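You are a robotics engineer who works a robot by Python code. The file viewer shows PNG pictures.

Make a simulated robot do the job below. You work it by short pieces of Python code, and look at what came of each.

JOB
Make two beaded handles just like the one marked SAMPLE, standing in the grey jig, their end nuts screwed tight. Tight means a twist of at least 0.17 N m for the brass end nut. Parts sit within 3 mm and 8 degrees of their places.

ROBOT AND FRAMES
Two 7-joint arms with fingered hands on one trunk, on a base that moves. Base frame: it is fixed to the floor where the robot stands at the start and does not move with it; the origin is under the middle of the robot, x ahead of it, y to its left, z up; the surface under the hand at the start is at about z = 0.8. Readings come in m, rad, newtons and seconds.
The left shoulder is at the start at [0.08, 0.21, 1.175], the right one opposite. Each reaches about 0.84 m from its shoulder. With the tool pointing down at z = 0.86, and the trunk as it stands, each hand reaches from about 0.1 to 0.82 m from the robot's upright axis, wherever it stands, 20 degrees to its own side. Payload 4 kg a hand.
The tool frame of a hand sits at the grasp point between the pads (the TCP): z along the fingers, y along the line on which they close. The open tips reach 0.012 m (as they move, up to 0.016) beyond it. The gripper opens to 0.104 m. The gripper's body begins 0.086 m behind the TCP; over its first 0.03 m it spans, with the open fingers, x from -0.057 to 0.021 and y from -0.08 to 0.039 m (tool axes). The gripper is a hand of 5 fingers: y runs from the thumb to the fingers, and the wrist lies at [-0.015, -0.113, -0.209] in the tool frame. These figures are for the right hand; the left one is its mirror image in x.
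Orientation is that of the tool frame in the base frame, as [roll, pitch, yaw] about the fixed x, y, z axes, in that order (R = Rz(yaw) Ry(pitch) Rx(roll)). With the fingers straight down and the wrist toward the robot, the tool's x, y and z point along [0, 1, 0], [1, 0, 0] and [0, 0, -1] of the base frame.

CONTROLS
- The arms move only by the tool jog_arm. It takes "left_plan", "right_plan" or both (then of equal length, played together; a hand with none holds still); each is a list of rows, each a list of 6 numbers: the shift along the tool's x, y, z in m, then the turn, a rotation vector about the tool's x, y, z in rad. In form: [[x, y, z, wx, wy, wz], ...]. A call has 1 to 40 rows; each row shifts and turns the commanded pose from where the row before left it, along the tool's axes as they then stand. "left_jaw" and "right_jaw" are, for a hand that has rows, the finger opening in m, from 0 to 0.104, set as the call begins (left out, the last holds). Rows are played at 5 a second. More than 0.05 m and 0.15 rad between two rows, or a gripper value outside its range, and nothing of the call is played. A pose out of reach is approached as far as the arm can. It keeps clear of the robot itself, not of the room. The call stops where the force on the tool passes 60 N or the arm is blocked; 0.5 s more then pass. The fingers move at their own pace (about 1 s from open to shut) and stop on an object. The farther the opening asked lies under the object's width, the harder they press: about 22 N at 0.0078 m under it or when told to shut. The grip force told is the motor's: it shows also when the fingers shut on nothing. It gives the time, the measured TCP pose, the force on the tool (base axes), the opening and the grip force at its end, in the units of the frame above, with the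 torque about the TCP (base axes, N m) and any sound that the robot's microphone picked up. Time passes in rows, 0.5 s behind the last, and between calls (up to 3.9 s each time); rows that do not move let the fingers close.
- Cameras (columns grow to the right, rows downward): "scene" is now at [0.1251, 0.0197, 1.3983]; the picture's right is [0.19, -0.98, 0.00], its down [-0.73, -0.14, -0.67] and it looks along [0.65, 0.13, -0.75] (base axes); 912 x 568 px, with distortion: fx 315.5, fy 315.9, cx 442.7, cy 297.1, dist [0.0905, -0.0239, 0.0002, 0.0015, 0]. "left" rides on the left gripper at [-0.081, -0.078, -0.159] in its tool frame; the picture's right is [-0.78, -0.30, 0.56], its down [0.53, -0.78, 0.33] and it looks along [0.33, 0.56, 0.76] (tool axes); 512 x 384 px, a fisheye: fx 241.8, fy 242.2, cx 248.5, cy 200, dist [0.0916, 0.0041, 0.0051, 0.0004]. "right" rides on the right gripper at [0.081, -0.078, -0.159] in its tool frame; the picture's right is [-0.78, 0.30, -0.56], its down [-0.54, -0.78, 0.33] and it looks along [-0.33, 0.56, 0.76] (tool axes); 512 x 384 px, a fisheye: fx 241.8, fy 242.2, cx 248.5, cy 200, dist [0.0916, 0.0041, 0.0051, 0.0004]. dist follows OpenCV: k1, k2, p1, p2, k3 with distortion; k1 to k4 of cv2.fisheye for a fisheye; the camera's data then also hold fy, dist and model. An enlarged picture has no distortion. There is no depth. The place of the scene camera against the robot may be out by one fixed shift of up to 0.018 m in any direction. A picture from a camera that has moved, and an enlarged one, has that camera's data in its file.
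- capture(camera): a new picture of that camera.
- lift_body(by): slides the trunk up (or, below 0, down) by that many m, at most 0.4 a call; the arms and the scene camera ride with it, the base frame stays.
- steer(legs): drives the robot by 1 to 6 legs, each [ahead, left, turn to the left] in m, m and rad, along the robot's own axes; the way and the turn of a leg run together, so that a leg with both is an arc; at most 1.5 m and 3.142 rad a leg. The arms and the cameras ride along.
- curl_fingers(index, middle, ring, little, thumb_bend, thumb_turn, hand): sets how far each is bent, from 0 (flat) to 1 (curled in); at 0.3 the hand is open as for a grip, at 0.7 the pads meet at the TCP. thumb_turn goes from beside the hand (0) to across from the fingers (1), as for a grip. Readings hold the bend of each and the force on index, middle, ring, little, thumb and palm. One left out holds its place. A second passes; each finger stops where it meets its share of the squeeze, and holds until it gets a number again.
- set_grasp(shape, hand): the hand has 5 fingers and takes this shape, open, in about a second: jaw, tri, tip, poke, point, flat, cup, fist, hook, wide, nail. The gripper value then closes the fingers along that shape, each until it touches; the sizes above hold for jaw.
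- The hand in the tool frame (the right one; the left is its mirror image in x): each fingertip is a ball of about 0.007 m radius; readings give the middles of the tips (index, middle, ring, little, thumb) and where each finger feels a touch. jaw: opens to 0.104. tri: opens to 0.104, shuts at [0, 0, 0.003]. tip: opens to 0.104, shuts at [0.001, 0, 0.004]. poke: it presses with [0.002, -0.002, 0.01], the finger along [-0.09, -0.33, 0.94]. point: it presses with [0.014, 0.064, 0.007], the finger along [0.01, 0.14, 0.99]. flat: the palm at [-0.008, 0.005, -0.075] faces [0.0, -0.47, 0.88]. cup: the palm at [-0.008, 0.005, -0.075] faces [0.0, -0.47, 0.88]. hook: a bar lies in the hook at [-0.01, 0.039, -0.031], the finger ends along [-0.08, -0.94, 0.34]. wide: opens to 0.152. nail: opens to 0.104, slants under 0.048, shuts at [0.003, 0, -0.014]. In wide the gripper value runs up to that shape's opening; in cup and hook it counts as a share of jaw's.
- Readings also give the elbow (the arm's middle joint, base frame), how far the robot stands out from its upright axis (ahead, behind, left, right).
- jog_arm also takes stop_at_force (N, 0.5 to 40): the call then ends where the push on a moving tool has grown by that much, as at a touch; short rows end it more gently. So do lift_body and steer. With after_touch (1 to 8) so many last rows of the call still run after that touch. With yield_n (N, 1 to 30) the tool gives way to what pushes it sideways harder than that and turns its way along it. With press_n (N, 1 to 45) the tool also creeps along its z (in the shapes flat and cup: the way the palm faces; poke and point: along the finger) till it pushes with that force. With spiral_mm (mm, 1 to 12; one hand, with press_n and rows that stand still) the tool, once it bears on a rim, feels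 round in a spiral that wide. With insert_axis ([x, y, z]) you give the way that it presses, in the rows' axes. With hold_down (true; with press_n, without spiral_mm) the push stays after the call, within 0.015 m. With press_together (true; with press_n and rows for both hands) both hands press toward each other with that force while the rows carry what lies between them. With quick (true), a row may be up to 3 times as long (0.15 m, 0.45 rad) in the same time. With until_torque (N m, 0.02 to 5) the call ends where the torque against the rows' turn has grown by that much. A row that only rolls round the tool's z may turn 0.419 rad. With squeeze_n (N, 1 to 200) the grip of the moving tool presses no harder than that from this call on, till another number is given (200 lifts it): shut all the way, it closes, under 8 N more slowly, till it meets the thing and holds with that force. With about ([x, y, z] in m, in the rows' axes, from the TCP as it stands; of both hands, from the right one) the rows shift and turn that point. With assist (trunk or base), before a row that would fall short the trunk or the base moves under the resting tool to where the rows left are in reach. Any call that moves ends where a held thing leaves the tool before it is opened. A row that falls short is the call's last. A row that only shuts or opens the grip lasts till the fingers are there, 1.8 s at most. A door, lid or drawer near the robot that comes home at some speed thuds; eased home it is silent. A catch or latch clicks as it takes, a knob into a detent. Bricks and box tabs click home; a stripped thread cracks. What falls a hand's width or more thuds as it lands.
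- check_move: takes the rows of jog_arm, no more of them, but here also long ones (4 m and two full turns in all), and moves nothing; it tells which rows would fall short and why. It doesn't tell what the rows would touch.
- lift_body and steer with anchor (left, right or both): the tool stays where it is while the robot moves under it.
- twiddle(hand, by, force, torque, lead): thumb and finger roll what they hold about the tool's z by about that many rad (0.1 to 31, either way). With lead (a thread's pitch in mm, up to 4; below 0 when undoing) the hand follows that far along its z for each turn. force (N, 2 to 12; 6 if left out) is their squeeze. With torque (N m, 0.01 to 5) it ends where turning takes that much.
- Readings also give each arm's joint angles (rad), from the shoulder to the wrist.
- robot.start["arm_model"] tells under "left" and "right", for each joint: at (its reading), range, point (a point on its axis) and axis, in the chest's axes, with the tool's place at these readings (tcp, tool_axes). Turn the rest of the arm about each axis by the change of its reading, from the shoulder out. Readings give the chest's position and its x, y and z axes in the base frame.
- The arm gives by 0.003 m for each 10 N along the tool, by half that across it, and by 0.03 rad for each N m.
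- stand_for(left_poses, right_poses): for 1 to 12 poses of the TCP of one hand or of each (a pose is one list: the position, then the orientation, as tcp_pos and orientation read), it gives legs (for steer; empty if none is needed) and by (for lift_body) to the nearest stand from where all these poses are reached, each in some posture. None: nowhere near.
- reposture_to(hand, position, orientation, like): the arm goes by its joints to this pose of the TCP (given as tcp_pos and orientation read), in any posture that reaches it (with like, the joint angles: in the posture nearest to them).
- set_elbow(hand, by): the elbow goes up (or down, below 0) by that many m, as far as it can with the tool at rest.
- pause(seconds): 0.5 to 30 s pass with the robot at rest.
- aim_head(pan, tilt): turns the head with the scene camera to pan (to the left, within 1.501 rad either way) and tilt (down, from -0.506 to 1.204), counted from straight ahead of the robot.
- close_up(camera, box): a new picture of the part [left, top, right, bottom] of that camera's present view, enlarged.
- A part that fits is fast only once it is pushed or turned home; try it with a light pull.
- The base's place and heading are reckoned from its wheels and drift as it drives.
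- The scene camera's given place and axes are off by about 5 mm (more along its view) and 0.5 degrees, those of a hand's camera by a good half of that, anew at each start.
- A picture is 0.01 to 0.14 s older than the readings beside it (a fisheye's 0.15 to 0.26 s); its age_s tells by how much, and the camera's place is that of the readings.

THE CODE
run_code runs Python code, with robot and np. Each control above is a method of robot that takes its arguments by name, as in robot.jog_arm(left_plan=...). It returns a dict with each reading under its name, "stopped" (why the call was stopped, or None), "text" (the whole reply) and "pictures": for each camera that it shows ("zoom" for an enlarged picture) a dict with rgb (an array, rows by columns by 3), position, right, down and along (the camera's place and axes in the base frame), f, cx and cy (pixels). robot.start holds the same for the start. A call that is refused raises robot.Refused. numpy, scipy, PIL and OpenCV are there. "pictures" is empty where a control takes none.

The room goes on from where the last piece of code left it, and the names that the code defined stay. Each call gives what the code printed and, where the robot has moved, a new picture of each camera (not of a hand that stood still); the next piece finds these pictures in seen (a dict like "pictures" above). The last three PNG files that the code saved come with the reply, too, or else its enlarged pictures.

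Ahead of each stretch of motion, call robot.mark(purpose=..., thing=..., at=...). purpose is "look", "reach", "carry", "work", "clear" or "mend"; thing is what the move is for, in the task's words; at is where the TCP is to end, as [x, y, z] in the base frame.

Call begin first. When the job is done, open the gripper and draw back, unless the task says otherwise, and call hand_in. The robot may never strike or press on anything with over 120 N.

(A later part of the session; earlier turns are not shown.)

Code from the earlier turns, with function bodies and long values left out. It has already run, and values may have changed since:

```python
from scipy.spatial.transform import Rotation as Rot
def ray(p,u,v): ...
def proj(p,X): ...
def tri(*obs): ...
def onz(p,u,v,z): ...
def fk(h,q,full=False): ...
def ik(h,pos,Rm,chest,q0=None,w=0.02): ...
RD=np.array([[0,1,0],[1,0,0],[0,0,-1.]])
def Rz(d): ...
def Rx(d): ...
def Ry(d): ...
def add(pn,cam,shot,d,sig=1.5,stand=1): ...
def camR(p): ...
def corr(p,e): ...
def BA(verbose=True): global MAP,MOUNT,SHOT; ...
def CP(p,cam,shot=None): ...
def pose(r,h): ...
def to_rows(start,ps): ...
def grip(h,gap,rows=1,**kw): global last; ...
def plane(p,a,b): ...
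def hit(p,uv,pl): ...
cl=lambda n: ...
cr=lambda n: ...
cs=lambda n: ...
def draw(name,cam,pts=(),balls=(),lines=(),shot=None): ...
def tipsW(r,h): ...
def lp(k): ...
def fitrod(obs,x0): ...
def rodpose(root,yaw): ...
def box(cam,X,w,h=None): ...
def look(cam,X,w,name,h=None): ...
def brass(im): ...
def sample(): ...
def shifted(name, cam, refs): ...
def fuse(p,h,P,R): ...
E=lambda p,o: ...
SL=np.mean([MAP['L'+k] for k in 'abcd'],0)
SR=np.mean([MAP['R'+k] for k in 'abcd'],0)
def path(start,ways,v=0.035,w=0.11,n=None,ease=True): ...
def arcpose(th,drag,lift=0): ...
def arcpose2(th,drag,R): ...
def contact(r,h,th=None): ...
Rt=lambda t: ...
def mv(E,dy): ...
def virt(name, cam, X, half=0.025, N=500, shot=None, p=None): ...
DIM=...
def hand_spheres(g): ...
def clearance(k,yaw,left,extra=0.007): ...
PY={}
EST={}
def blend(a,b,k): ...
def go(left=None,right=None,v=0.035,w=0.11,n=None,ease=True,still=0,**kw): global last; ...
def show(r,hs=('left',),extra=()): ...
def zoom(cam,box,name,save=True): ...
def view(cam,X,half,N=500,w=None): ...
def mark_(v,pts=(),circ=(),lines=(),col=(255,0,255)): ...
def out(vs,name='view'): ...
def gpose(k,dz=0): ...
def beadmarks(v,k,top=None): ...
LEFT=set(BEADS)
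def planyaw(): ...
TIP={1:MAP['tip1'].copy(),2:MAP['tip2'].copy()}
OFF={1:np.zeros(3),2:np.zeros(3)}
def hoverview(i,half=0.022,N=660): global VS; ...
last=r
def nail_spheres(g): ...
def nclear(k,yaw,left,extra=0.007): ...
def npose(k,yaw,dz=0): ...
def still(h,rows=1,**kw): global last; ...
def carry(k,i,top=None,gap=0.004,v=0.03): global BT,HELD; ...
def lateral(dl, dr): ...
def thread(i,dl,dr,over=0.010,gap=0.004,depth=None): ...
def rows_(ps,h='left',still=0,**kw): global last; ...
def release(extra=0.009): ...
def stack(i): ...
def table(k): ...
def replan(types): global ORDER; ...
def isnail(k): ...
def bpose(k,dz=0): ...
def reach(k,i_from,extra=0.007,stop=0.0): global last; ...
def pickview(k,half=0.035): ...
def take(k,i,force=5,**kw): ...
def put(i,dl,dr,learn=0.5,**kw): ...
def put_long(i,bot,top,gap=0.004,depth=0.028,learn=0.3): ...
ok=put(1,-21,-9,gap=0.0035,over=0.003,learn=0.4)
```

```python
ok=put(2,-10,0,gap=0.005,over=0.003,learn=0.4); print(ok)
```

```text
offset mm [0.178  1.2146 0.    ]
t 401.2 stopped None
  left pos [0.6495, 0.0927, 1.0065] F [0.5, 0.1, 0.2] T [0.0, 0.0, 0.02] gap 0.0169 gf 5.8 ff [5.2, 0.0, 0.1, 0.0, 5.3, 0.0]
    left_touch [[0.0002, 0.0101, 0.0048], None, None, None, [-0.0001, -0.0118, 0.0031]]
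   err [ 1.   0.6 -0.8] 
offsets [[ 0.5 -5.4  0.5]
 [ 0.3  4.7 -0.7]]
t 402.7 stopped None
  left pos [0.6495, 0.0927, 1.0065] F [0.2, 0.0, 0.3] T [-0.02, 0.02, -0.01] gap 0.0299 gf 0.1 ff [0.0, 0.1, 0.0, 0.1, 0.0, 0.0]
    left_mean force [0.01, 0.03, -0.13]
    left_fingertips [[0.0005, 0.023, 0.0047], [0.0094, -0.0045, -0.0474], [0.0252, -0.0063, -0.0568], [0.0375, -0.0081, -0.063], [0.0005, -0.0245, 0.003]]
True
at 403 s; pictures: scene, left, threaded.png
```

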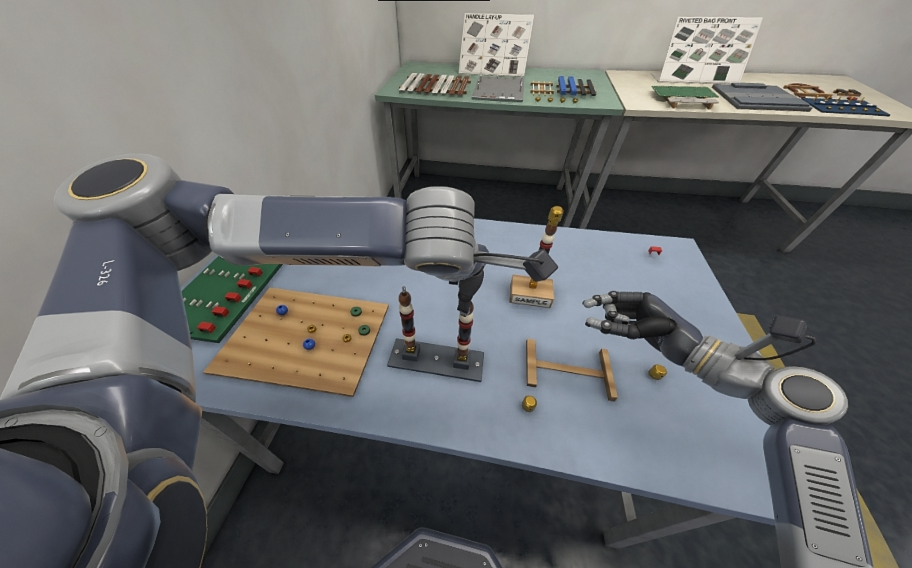

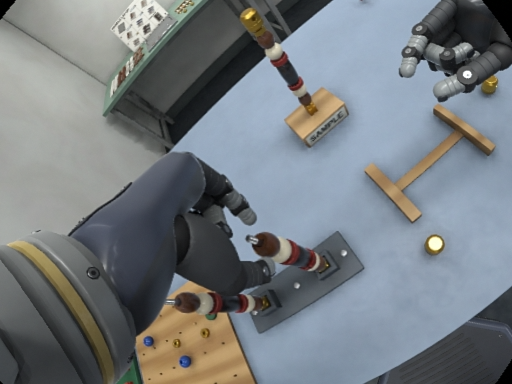

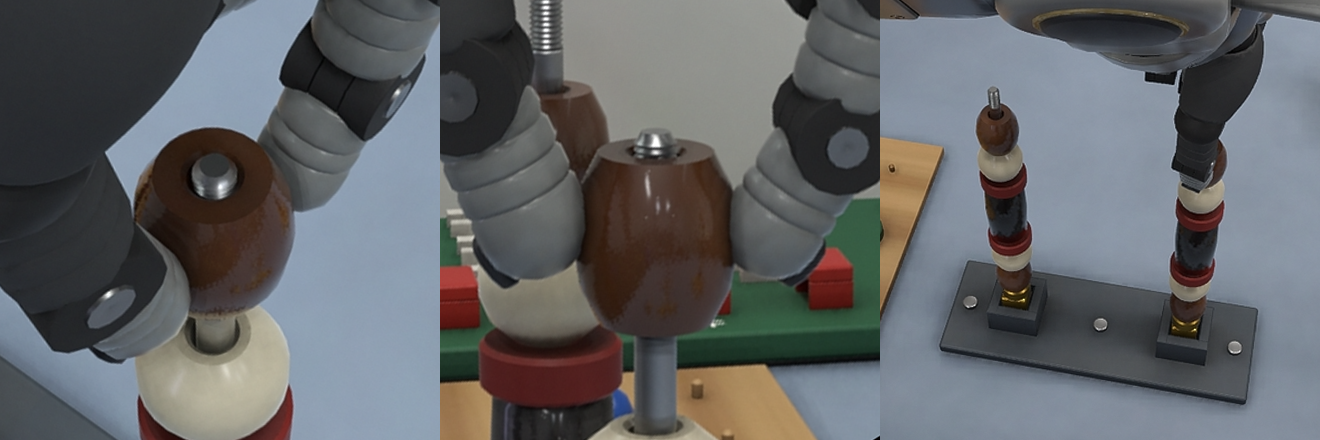

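```python
for k in ('brassA','brassC'):
    print(k,[(y,round(nclear(k,y,LEFT)[0]*1000,1),nclear(k,y,LEFT)[1]) for y in range(-90,31,5)])
r=reach('brassA',2); vs=pickview('brassA')
```

```text
brassA [(-90, np.float64(7.3), 'green2'), (-85, np.float64(4.6), 'green2'), (-80, np.float64(2.1), 'green2'), (-75, np.float64(-0.4), 'green2'), (-70, np.float64(-2.5), 'green2'), (-65, np.float64(-3.7), 'green2'), (-60, np.float64(-5.0), 'green2'), (-55, np.float64(-5.5), 'green2'), (-50, np.float64(-5.5), 'green2'), (-45, np.float64(-5.5), 'green2'), (-40, np.float64(-5.5), 'green2'), (-35, np.float64(-5.4), 'green2'), (-30, np.float64(-4.6), 'green2'), (-25, np.float64(-3.3), 'green2'), (-20, np.float64(-1.7), 'green2'), (-15, np.float64(0.7), 'green2'), (-10, np.float64(3.1), 'green2'), (-5, np.float64(5.7), 'green2'), (0, np.float64(8.3), 'green2'), (5, np.float64(9.7), 'peg'), (10, np.float64(7.4), 'peg'), (15, np.float64(5.2), 'peg'), (20, np.float64(3.1), 'peg'), (25, np.float64(1.3), 'peg'), (30, np.float64(-0.1), 'peg')]
brassC [(-90, np.float64(7.0), 'peg'), (-85, np.float64(6.3), 'peg'), (-80, np.float64(4.7), 'peg'), (-75, np.float64(3.0), 'peg'), (-70, np.float64(1.4), 'peg'), (-65, np.float64(-0.2), 'peg'), (-60, np.float64(-1.7), 'peg'), (-55, np.float64(-2.9), 'peg'), (-50, np.float64(-3.7), 'peg'), (-45, np.float64(-4.1), 'peg'), (-40, np.float64(-4.0), 'peg'), (-35, np.float64(-3.5), 'peg'), (-30, np.float64(-2.5), 'peg'), (-25, np.float64(-1.2), 'peg'), (-20, np.float64(0.3), 'peg'), (-15, np.float64(1.9), 'peg'), (-10, np.float64(3.2), 'blue'), (-5, np.float64(-0.2), 'blue'), (0, np.float64(-3.7), 'blue'), (5, np.float64(-7.4), 'blue'), (10, np.float64(-10.9), 'blue'), (15, np.float64(-14.2), 'blue'), (20, np.float64(-16.6), 'blue'), (25, np.float64(-16.8), 'blue'),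 (30, np.float64(-14.7), 'blue')]
t 405.2 stopped None
  left pos [0.6506, 0.3134, 0.9706] F [0.4, 0.2, 0.4] T [-0.01, 0.04, -0.02] gap 0.0299 gf 0.0 ff [0.1, 0.1, 0.1, 0.1, 0.0, 0.1]
   err left [-1.8  0.2  0.6] [ 0.01  0.09 -0.32] 
t 409.4 stopped None
  left pos [0.6537, 0.356, 0.8023] F [-0.1, -0.1, -0.4] T [0.0, 0.01, -0.02] gap 0.0244 gf 0.0 ff [0.1, 0.0, 0.0, 0.0, 0.0, 0.0]
   err left [-0.6  0.6 -1.6] [-0.1   0.16  0.2 ]
at 409 s; pictures: scene, left, view.png
```

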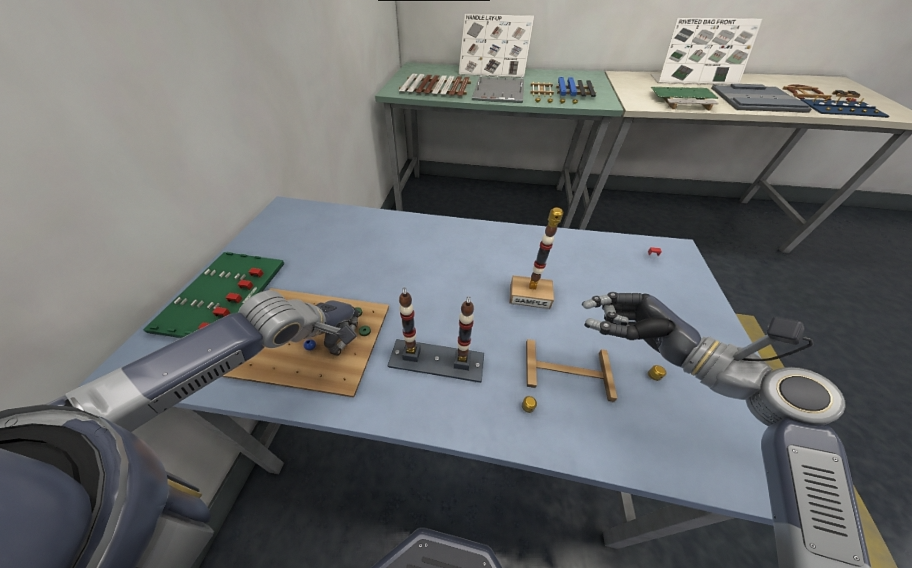

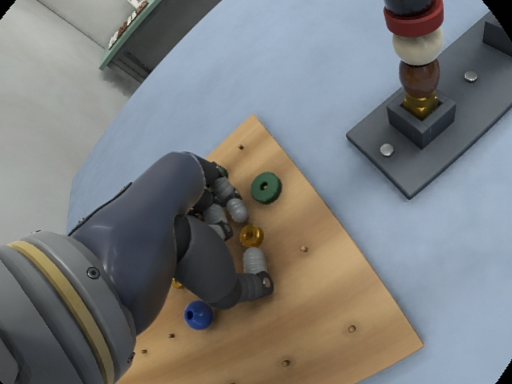

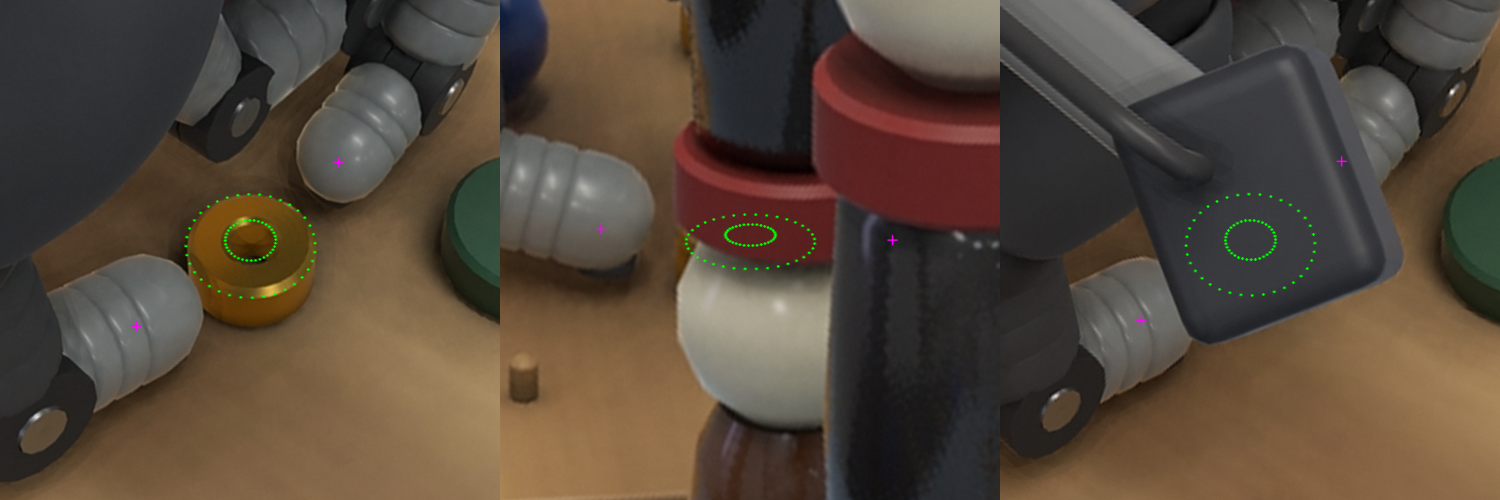

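```python
r=take('brassA',1,force=5)
```

```text
t 411.5 stopped None
  left pos [0.6549, 0.3545, 0.8041] F [-0.8, -0.4, 1.7] T [-0.02, 0.02, -0.02] gap 0.0132 gf 5.1 ff [5.2, 0.1, 0.1, 0.0, 6.1, 0.0]
    left_mean force [-0.13, 0.05, 0.67]
    left_fingertips [[-0.0031, 0.0126, -0.0133], [0.0089, -0.0023, -0.0563], [0.0251, -0.0062, -0.0646], [0.0372, -0.0066, -0.0693], [-0.0029, -0.0144, -0.0159]]
    left_touch [[-0.0027, 0.0076, -0.0115], None, None, None, [-0.0018, -0.0092, -0.0103]]
offsets [[ 0.4 -5.   1.8]
 [ 1.1  5.2  5.6]]
bead top in tool [ -2.8429  -0.85   -10.5   ]
t 415.2 stopped None
  left pos [0.6469, 0.2054, 1.0189] F [-0.6, -0.2, -0.2] T [-0.01, -0.01, -0.01] gap 0.0126 gf 5.2 ff [4.1, 0.1, 0.1, 0.0, 4.7, 0.0]
    left_mean force [-0.29, -0.01, 0.4]
    left_touch [[-0.002, 0.0071, -0.009], None, None, None, [-0.0024, -0.0105, -0.0064]]
   err left [ 0.9 -0.5 -1.2] [-0.1   0.16  0.2 ] 
offsets [[ 1.2 -5.2  5.2]
 [ 0.1  6.4  7.6]]
px/mm 15.0 pred top px [array([323.5, 250.6]), array([326.4, 198.2])] tip px [array([330. , 363.6]), array([330., 389.])]
at 415 s; pictures: scene, left, view.png
```

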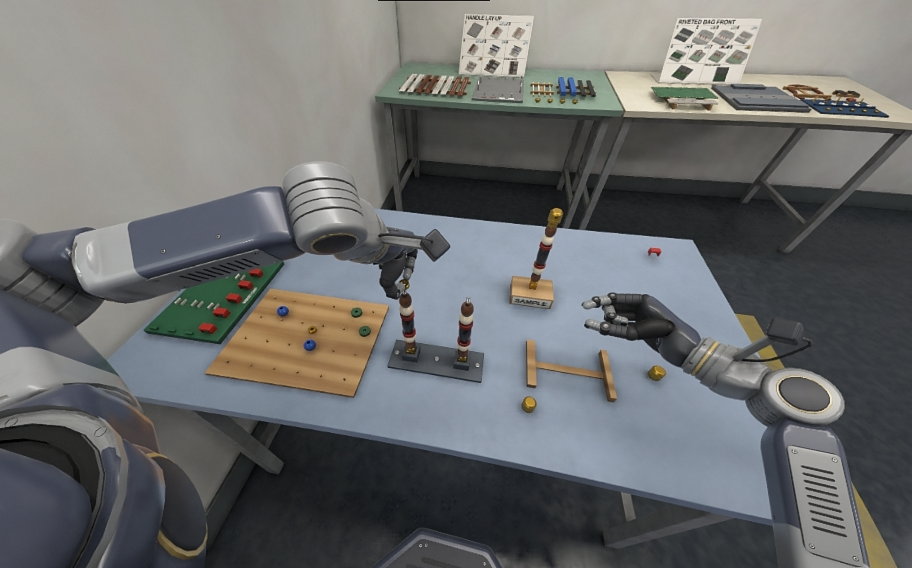

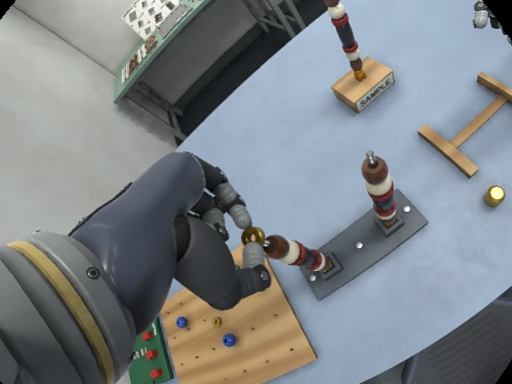

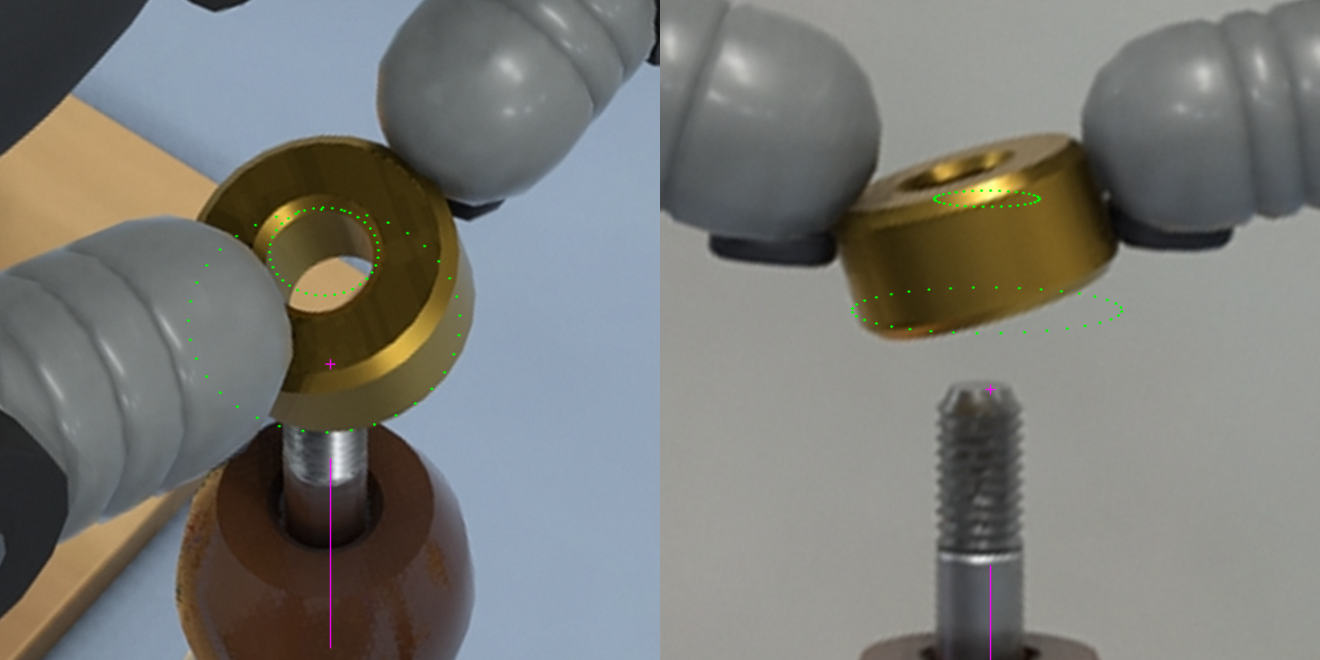

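```python
def put_long(i,bot,top,gap=0.004,depth=0.028,learn=0.3,frac=1.0):
    ob=lateral(*bot); ot=lateral(*top); P,R=EST['left']; h=DIM[HELD[:3]][1]
    a=(ot-ob)+[0,0,h]; a/=np.linalg.norm(a); w=np.cross(a,[0,0,1.])*frac; Q=Rot.from_rotvec(w).as_matrix()
    B=TIP[i]+ob+[0,0,gap]; print('tilt deg',np.degrees(w),'bottom off',ob*1000)
    OFF[i]=OFF[i]-learn*(0.5*ot+0.5*ob)
    def at(z): return (TIP[i]+[0,0,z]+Q@(P-B),Q@R)
    g0=last['left_finger_gap']; n=max(2,int(np.ceil(np.linalg.norm(w)/0.06)))
    ps=path((P,R),[at(gap-0.001)],n=n,ease=False)+[at(gap/2-0.0005),at(0.0),at(-0.004)]+path(at(-0.004),[at(-depth)],n=int(np.ceil((depth-0.004)/0.005)),ease=False)
    c=robot.check_move(left_plan=to_rows(EST['left'],ps)); print(c['text'][:300])
    return ps,g0
ps,g0=put_long(1,(12,10),(-10,-23),gap=0.006,depth=0.013,learn=0.2,frac=0.85)
```

```text
tilt deg [ 0.8601 12.9111 -0.    ] bottom off [ 0.6142 -0.5501  0.    ]
every row is in reach
left fingertips at the last pose, as now bent (base frame): [[0.66, 0.202, 1.012], [0.655, 0.214, 1.056], [0.657, 0.23, 1.065], [0.658, 0.242, 1.07], [0.633, 0.205, 1.018]]
at 415 s; pictures: scene
```

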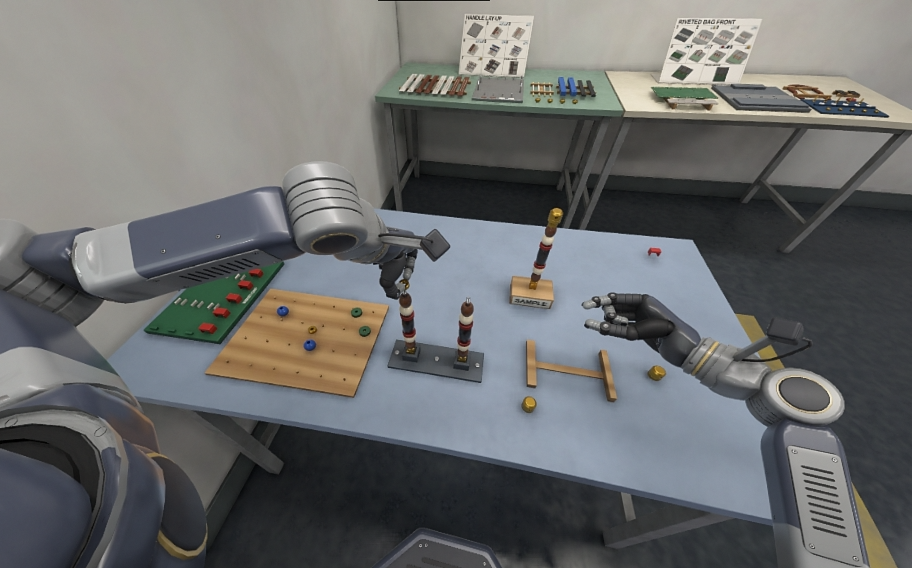

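```python
r=rows_(ps,stop_at_force=2.5); o2=contact(r,'left')
out([view(c,TIP[1]-[0,0,0.008],0.025,600) for c in ('left','right')],'threaded')
```

```text
t 417.4 stopped None
  left pos [0.6451, 0.2062, 1.0009] F [0.0, -0.4, -0.3] T [-0.02, 0.02, 0.01] gap 0.0119 gf 4.9 ff [4.0, 0.0, 0.0, 0.0, 4.3, 0.0]
    left_touch [[-0.0027, 0.0068, -0.0076], None, None, None, [-0.001, -0.0097, -0.0073]]
   err [ 0.3 -0.1  0.1] 
offsets [[ 0.5 -5.5  6.6]
 [ 1.5  7.2  6.7]]
at 417 s; pictures: scene, left, threaded.png
```

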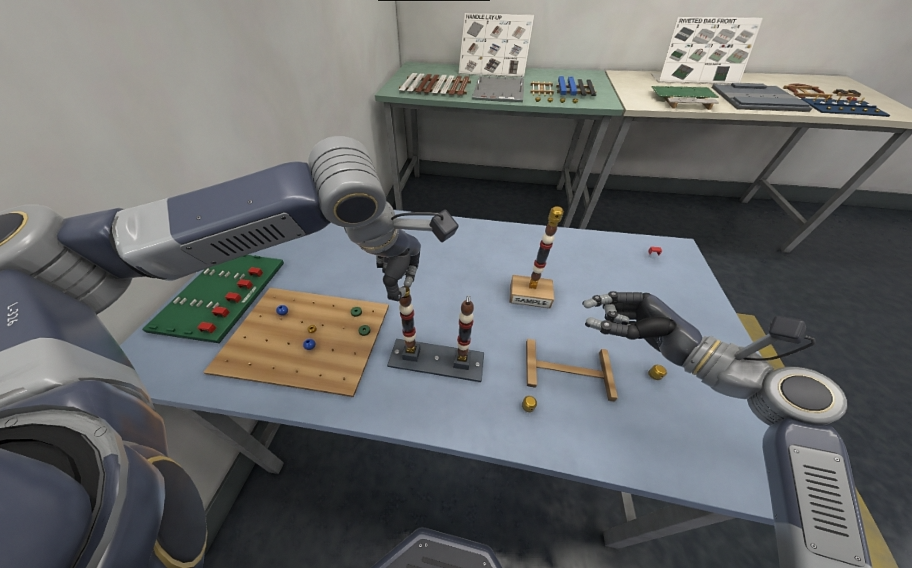

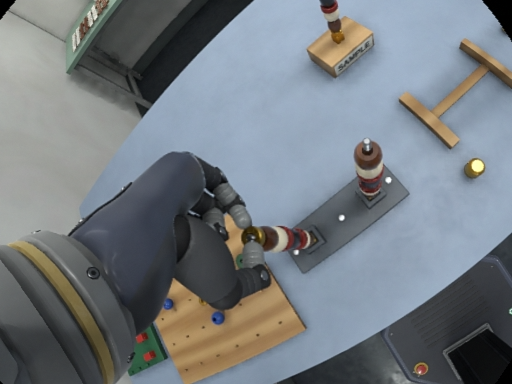

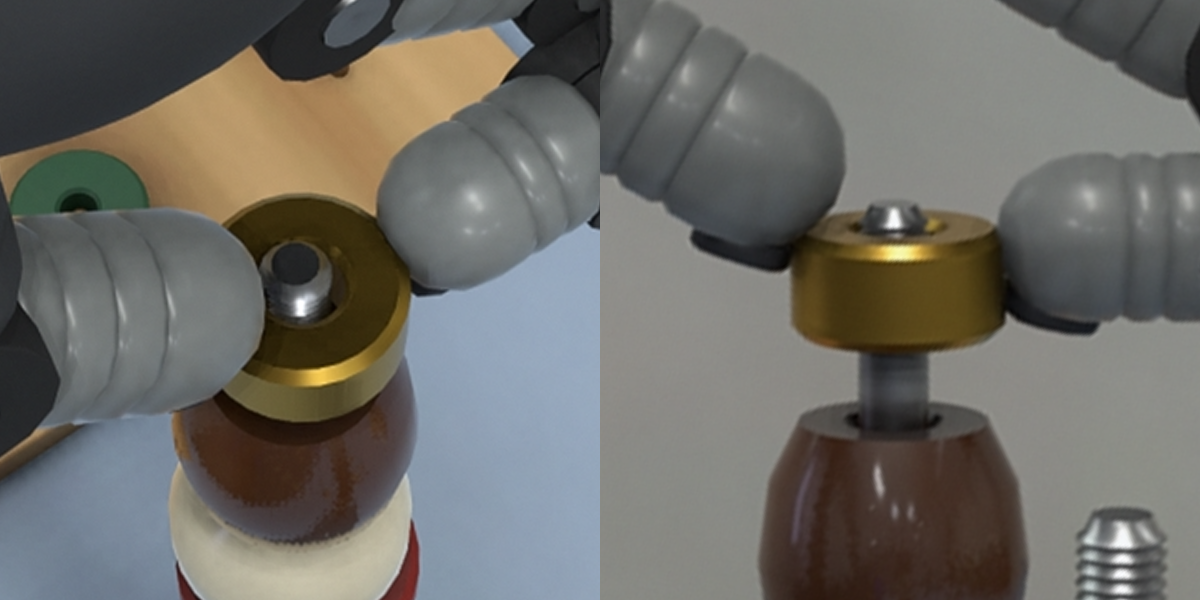

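```python
release(0.007); s=view('scene',(SL+SR)/2+[0,0,0.095],0.125,500)
PY['brassC']=-10
r=reach('brassC',1); vs=pickview('brassC'); out([vs[0],vs[2],s])
```

```text
t 418.7 stopped None
  left pos [0.6451, 0.2062, 1.0012] F [0.0, 1.0, -0.2] T [-0.01, -0.04, -0.01] gap 0.0261 gf 0.1 ff [0.0, 0.0, 0.0, 0.0, 0.0, 0.0]
    left_mean force [-0.05, 0.1, 0.0]
    left_fingertips [[-0.002, 0.0201, -0.0137], [0.0089, -0.0035, -0.048], [0.0254, -0.0066, -0.0562], [0.0368, -0.0078, -0.063], [-0.0024, -0.021, -0.0144]]
t 422.9 stopped None
  left pos [0.6633, 0.4432, 0.8051] F [-0.5, -0.4, -0.1] T [0.0, -0.02, 0.0] gap 0.026 gf 0.0 ff [0.0, 0.1, 0.0, 0.0, 0.1, 0.0]
   err left [1.5 0.9 1.2] [ 0.13  0.07 -0.24]
at 423 s; pictures: scene, left, view.png
```

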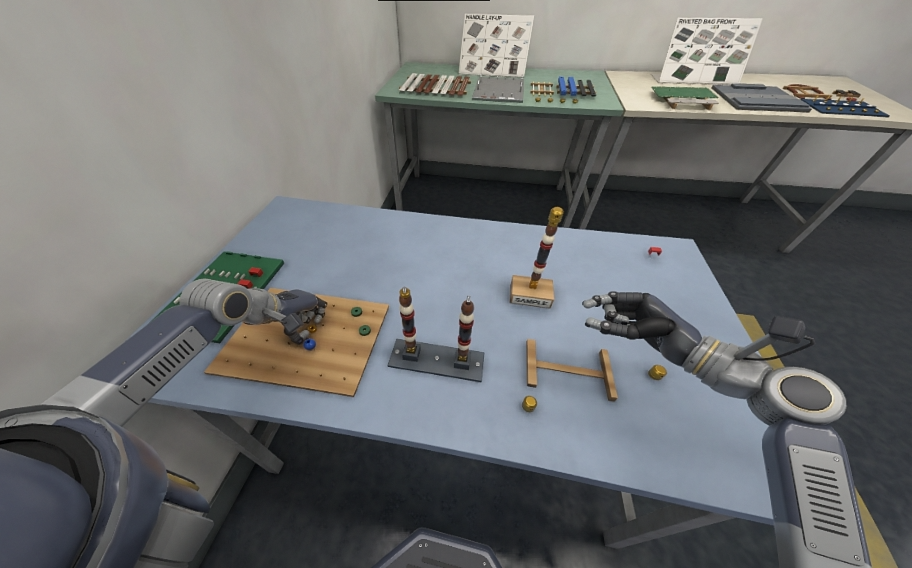

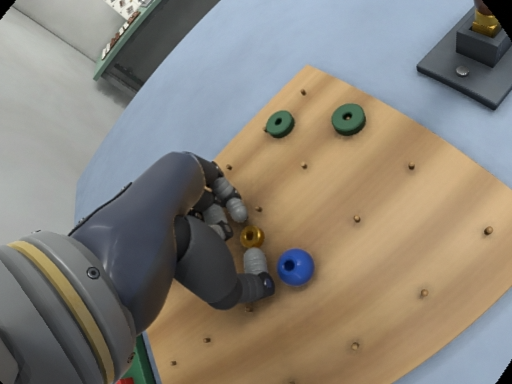

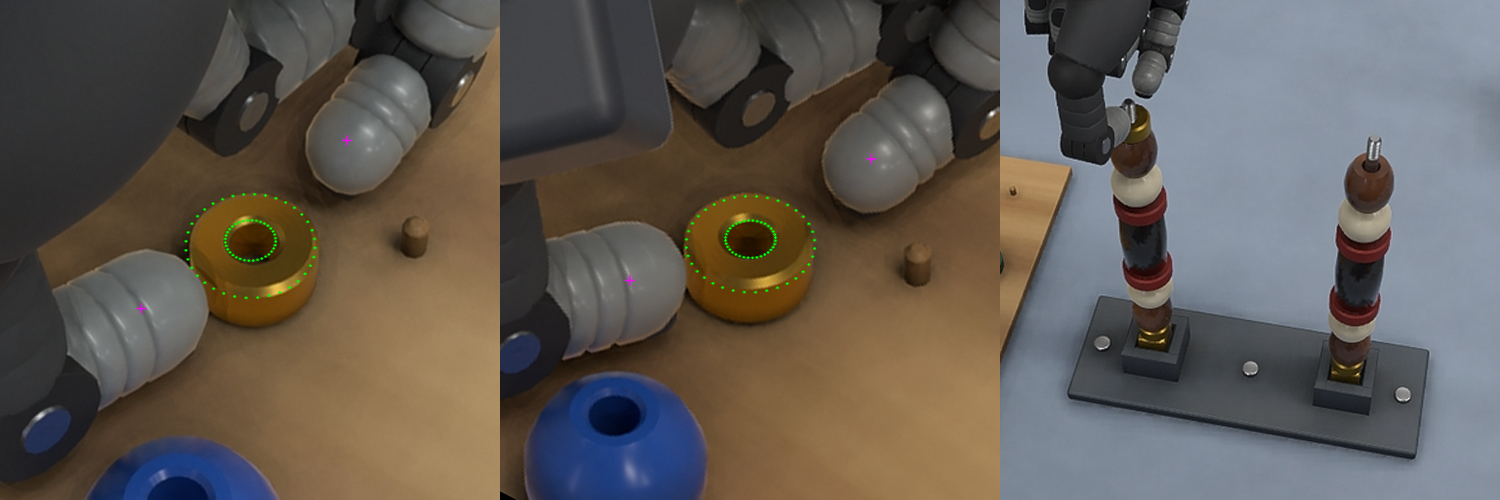

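```python
r=take('brassC',2,force=5)
```

```text
t 424.4 stopped None
  left pos [0.6628, 0.4435, 0.806] F [1.0, -0.3, 3.3] T [-0.01, 0.0, -0.02] gap 0.0118 gf 4.9 ff [6.0, 0.1, 0.0, 0.0, 6.2, 0.0]
    left_mean force [0.1, 0.05, 1.28]
    left_fingertips [[-0.0036, 0.0129, -0.0137], [0.0093, -0.0037, -0.0538], [0.0239, -0.0061, -0.0609], [0.0357, -0.0078, -0.0663], [-0.0029, -0.0154, -0.0157]]
    left_touch [[-0.0021, 0.0079, -0.0087], None, None, None, [-0.0013, -0.0101, -0.0092]]
offsets [[ 1.5 -5.   5. ]
 [ 1.6  5.3  6.5]]
bead top in tool [ -2.9116  -1.175  -10.5   ]
t 430.6 stopped None
  left pos [0.6502, 0.0962, 1.0178] F [0.2, -0.1, 0.1] T [-0.04, 0.01, 0.02] gap 0.0114 gf 4.8 ff [4.9, 0.1, 0.0, 0.0, 4.7, 0.0]
    left_mean force [0.01, 0.22, -0.04]
    left_touch [[-0.0017, 0.0078, -0.0073], None, None, None, [-0.0001, -0.01, -0.008]]
   err left [ 1.1  0.3 -1.9] [-0.01 -0.15 -0.09] 
offsets [[ 1.9 -5.1  6.4]
 [ 2.8  5.4  7.7]]
px/mm 15.0 pred top px [array([310.2, 250.6]), array([318.1, 199.9])] tip px [array([330. , 363.7]), array([330. , 388.3])]
at 431 s; pictures: scene, left, view.png
```

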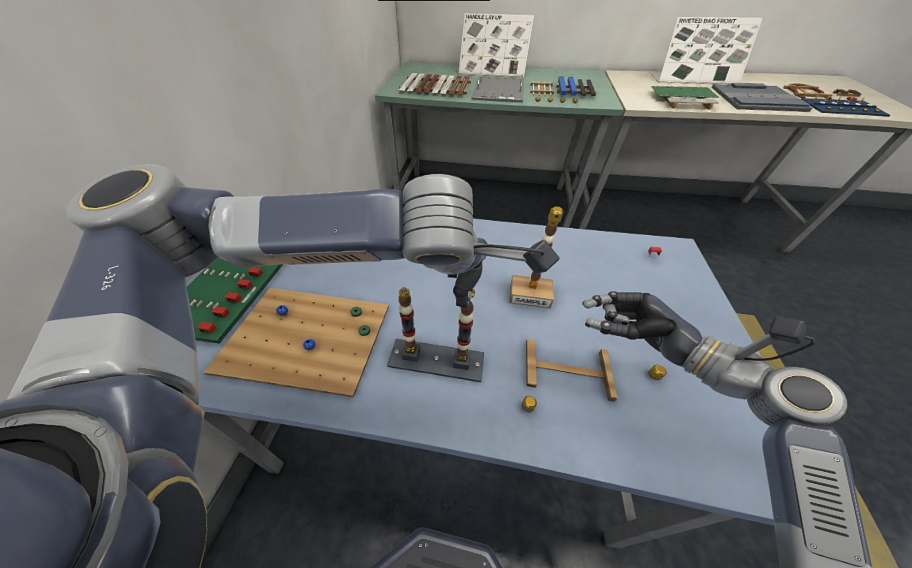

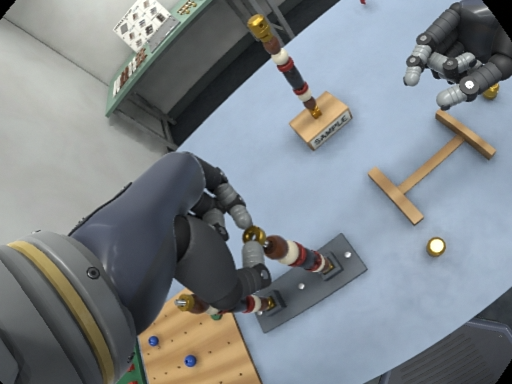

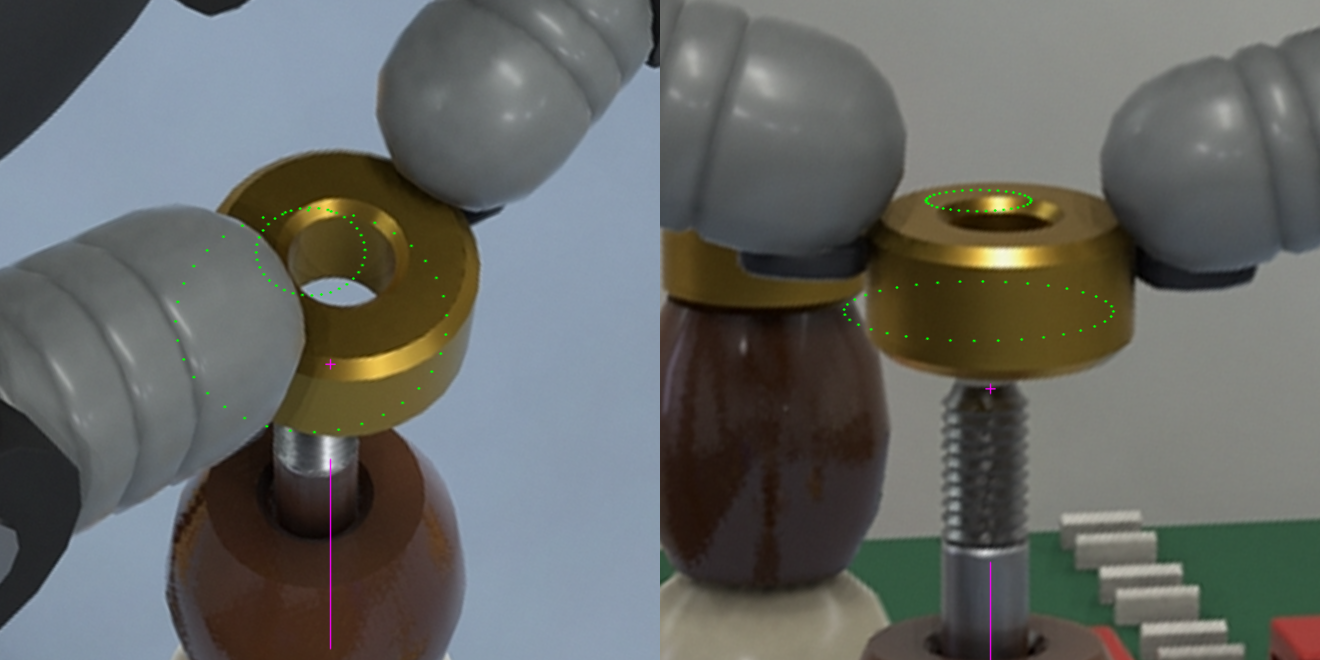

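```python
ok=put(2,21,13,gap=0.0028,depth=0.013,learn=0.3); print(ok)
```

```text
offset mm [ 0.6935 -1.2672  0.    ]
t 432.0 stopped None
  left pos [0.6496, 0.0959, 1.0037] F [-1.1, -0.1, -0.6] T [0.02, 0.03, -0.04] gap 0.0115 gf 5.2 ff [5.9, 0.0, 0.1, 0.1, 5.8, 0.0]
    left_touch [[-0.0009, 0.0078, -0.0067], None, None, None, [-0.0005, -0.0105, -0.0077]]
   err [ 0.9 -1.3  0.4] 
offsets [[ 2.7 -5.1  7. ]
 [ 1.1  4.5  7.1]]
t 433.5 stopped None
  left pos [0.6497, 0.0957, 1.0037] F [0.2, -0.2, 0.7] T [0.03, -0.01, -0.01] gap 0.0264 gf 0.0 ff [0.1, 0.0, 0.0, 0.0, 0.1, 0.0]
    left_mean force [0.01, -0.04, -0.03]
    left_fingertips [[-0.0019, 0.0209, -0.0132], [0.0081, -0.0041, -0.0478], [0.025, -0.0059, -0.0572], [0.0373, -0.0083, -0.0641], [-0.0023, -0.0209, -0.015]]
True
at 434 s; pictures: scene, left, threaded.png
```

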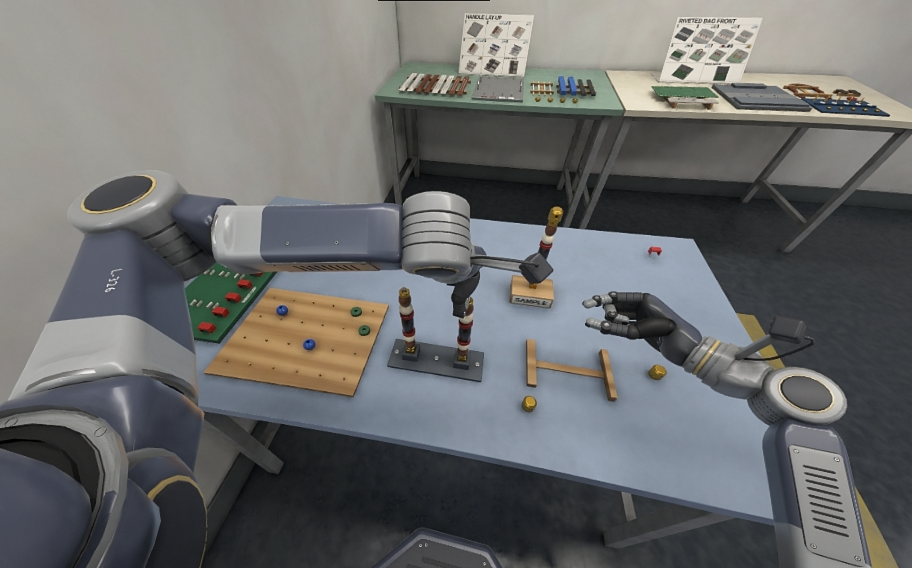

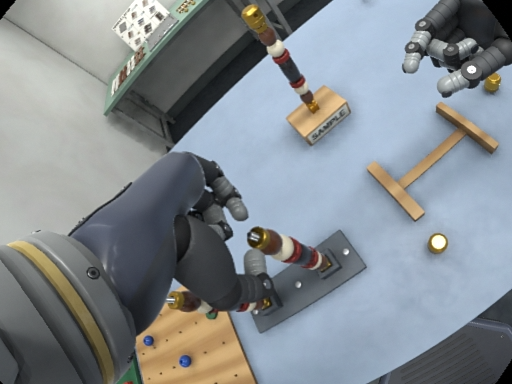

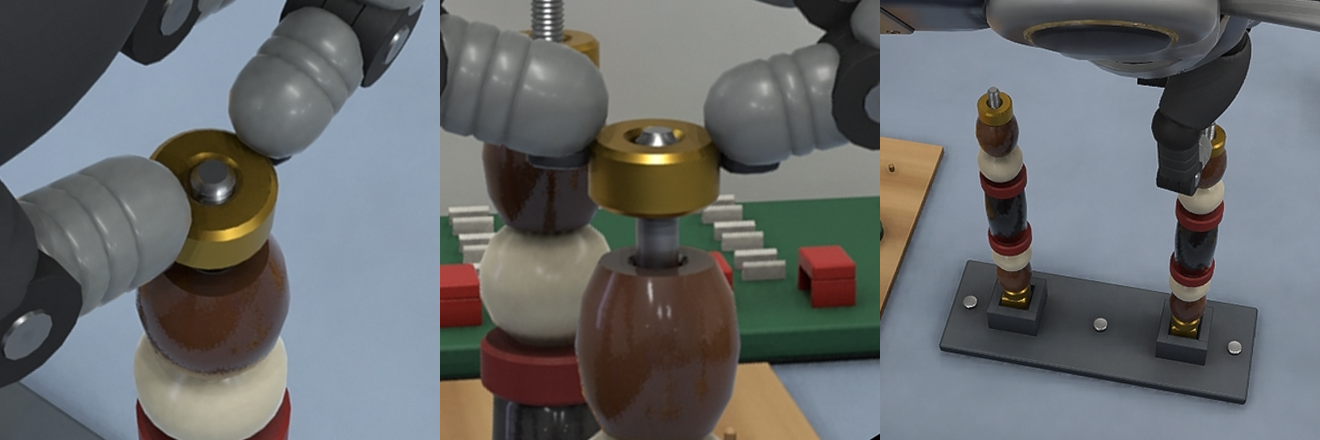

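```python
N1=np.array([0.596,-0.052,0.8256]); N2=np.array([0.7114,-0.2957,0.8256])
vs=[view('scene',N1-[0,0,0.01],0.035),view('left',N1-[0,0,0.01],0.035),view('scene',N2-[0,0,0.01],0.035)]
for v,n in zip(vs,(N1,N1,N2)): mark_(v,circ=[(n,0.009),(n-[0,0,0.0236],0.012)],col=(0,255,0))
out(vs,'nuts')
SN=np.array([0.885,-0.048,1.04])
v2=[view('scene',SN,0.04),view('left',SN,0.04),view('left',N2-[0,0,0.01],0.035)]
mark_(v2[2],circ=[(N2,0.009),(N2-[0,0,0.0236],0.012)],col=(0,255,0))
out(v2,'sample')
print(EST, last['left_joint angles'] if 'left_joint angles' in last else [k for k in last])
```

```text
{'left': (array([0.649 , 0.0968, 1.0034]), array([[ 0.0879,  0.9961,  0.0013],
       [ 0.9961, -0.0879, -0.0001],
       [-0.    ,  0.0013, -1.    ]])), 'right': (array([ 0.6802, -0.1108,  0.9894]), array([[-0.0008,  1.    ,  0.0009],
       [ 0.1744, -0.0008,  0.9847],
       [ 0.9847,  0.0009, -0.1744]]))} [0.499, 1.618, -1.449, 1.936, 1.026, -1.517, 1.337]
at 434 s; pictures: nuts.png, sample.png
```

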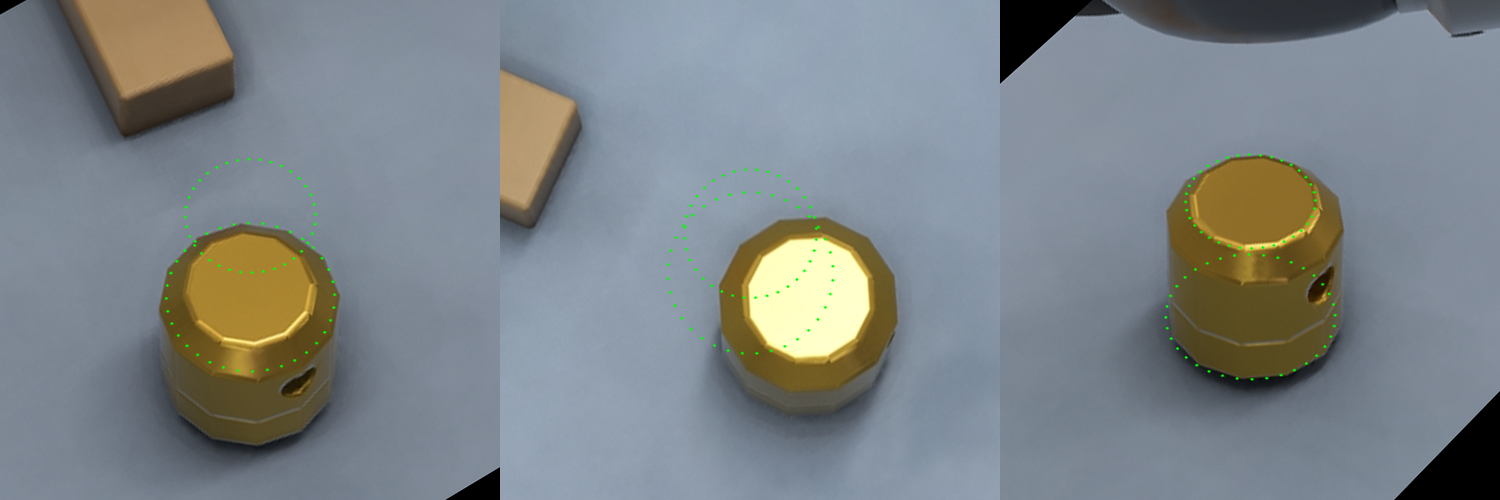

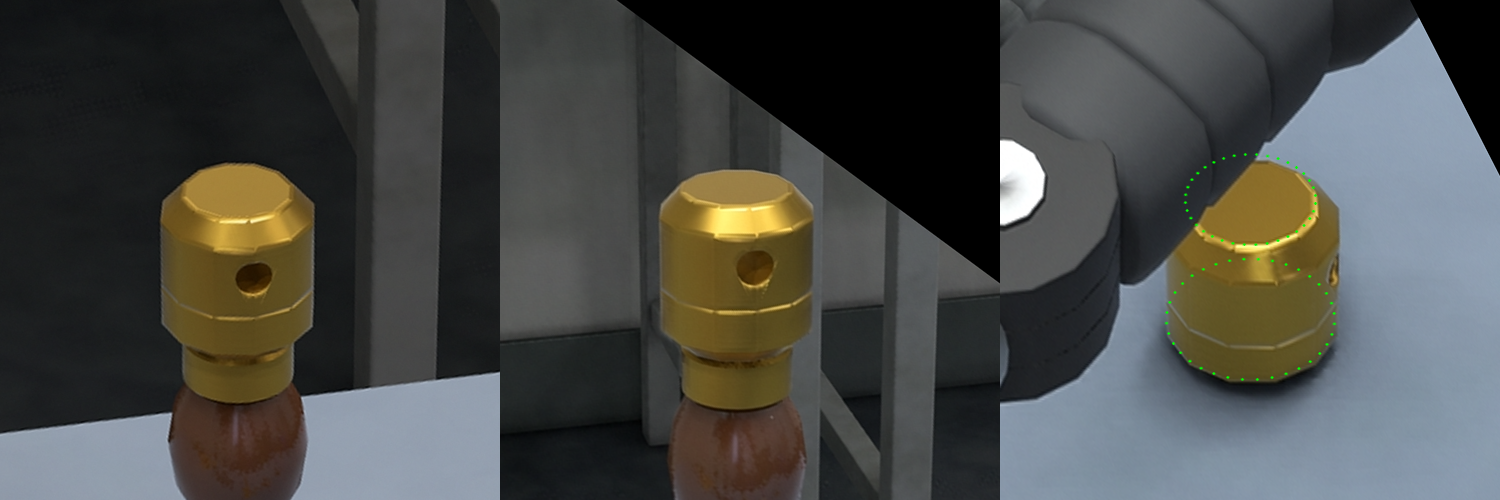

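```python
a=onz(vs[0],250,288,0.8256); b=onz(vs[1],308,299,0.8256); print(a,b)
c2=onz(vs[2],254,201,0.8256); print('nut2',c2)
def ang(v,uvs,c,z=0.8206):
    o=[]
    for u,w in uvs:
        p=np.array(onz(v,u,w,z))-c; o.append((round(np.degrees(np.arctan2(p[1],p[0]))%30,1),round(np.hypot(p[0],p[1])*1000,1)))
    return o
print(ang(vs[1],[(220,290),(233,248),(270,222),(322,218),(366,233),(392,268),(397,315)],b))
print(ang(vs[0],[(160,310),(167,268),(198,237),(245,224),(292,233),(326,260),(339,298),(257,380),(210,372)],a))
print(ang(vs[2],[(167,211),(216,276),(262,283),(305,275),(342,230),(338,198)],c2))
print({h:[(j['at'],j['range']) for j in robot.start['arm_model'][h]['joints']] if 'joints' in robot.start['arm_model'][h] else robot.start['arm_model'][h].keys() for h in ('left','right')})
```

```text
[ 0.5853 -0.0478  0.8256] [ 0.5849 -0.0471  0.8256]
nut2 [ 0.711  -0.2961  0.8256]
[(np.float64(14.4), np.float64(12.2)), (np.float64(16.4), np.float64(13.2)), (np.float64(18.6), np.float64(13.0)), (np.float64(16.1), np.float64(12.7)), (np.float64(17.5), np.float64(13.3)), (np.float64(20.6), np.float64(12.9)), (np.float64(20.3), np.float64(12.4))]
[(np.float64(12.0), np.float64(12.4)), (np.float64(11.6), np.float64(12.9)), (np.float64(12.5), np.float64(13.0)), (np.float64(11.7), np.float64(12.8)), (np.float64(11.5), np.float64(12.8)), (np.float64(12.6), np.float64(12.7)), (np.float64(13.9), np.float64(12.3)), (np.float64(13.3), np.float64(11.6)), (np.float64(10.7), np.float64(11.7))]
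[(np.float64(5.8), np.float64(12.5)), (np.float64(20.2), np.float64(10.9)), (np.float64(24.8), np.float64(10.9)), (np.float64(26.0), np.float64(11.7)), (np.float64(15.2), np.float64(12.3)), (np.float64(13.5), np.float64(12.9))]
{'left': dict_keys(['at', 'range', 'point', 'axis', 'slides', 'tcp', 'tool_axes']), 'right': dict_keys(['at', 'range', 'point', 'axis', 'slides', 'tcp', 'tool_axes'])}
at 434 s; pictures: none, as the robot has not moved
```

```python
N1=np.array([0.5851,-0.0475,0.8256]); N2=np.array([0.711,-0.2961,0.8256]); ZT=0.8016
for h in ('left','right'): print(h,np.round(robot.start['arm_model'][h]['range'],2).tolist())
def nutpose(N,yaw,dz=0):
    R=Rz(yaw)@RD; return np.r_[N[:2],ZT+0.0118+dz]-R@[0,-0.0003,0.0035],R
P,R=EST['left']
w1=[(P+[0,0,0.022],R),(np.array([0.625,0.055,1.035]),Rz(-12)@RD),(np.array([0.585,-0.015,0.95]),Rz(-27)@RD)]
w2=[nutpose(N1,-30,0.065),nutpose(N1,-30,0.028),nutpose(N1,-30)]
w3=[nutpose(N1,-30,0.05),(np.array([0.575,0.0,0.99]),Rz(-22)@RD),(np.array([0.60,0.12,1.065]),Rz(-8)@RD),(np.array([0.643,0.195,1.05]),Rz(0)@RD),(np.array([0.6454,0.2036,1.037]),Rz(0)@RD)]
def chk(h,st,ws,**kw):
    ps=path(st,ws,v=0.049,w=0.14,ease=False); c=robot.check_move(**{h+'_plan':to_rows(st,ps)}); print(len(ps),c['text'][:500]); return c
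chk('left',EST['left'],w1+w2+w3)
e=w3[-1][0]
chk('left',EST['left'],[(e,Rz(0)@RD),(e-[0,0,0.015],Rz(30)@RD),(e-[0,0,0.015],Rz(-20)@RD),(e-[0,0,0.015],Rz(-80)@RD)]);
```

```text
left [[-1.87, 1.87], [-1.15, 2.16], [-2.57, 2.57], [0.03, 2.57], [-2.86, 2.86], [-2.01, 2.01], [-3.0, 3.0]]
right [[-1.87, 1.87], [-1.15, 2.16], [-2.57, 2.57], [0.03, 2.57], [-2.86, 2.86], [-2.01, 2.01], [-3.0, 3.0]]
18 every row is in reach
left fingertips at the last pose, as now bent (base frame): [[0.666, 0.202, 1.05], [0.641, 0.211, 1.085], [0.639, 0.228, 1.094], [0.637, 0.24, 1.101], [0.624, 0.201, 1.052]]
28 every row is in reach
left fingertips at the last pose, as now bent (base frame): [[0.647, 0.183, 1.035], [0.652, 0.209, 1.07], [0.669, 0.214, 1.079], [0.68, 0.218, 1.086], [0.639, 0.224, 1.037]]
at 434 s; pictures: scene
```

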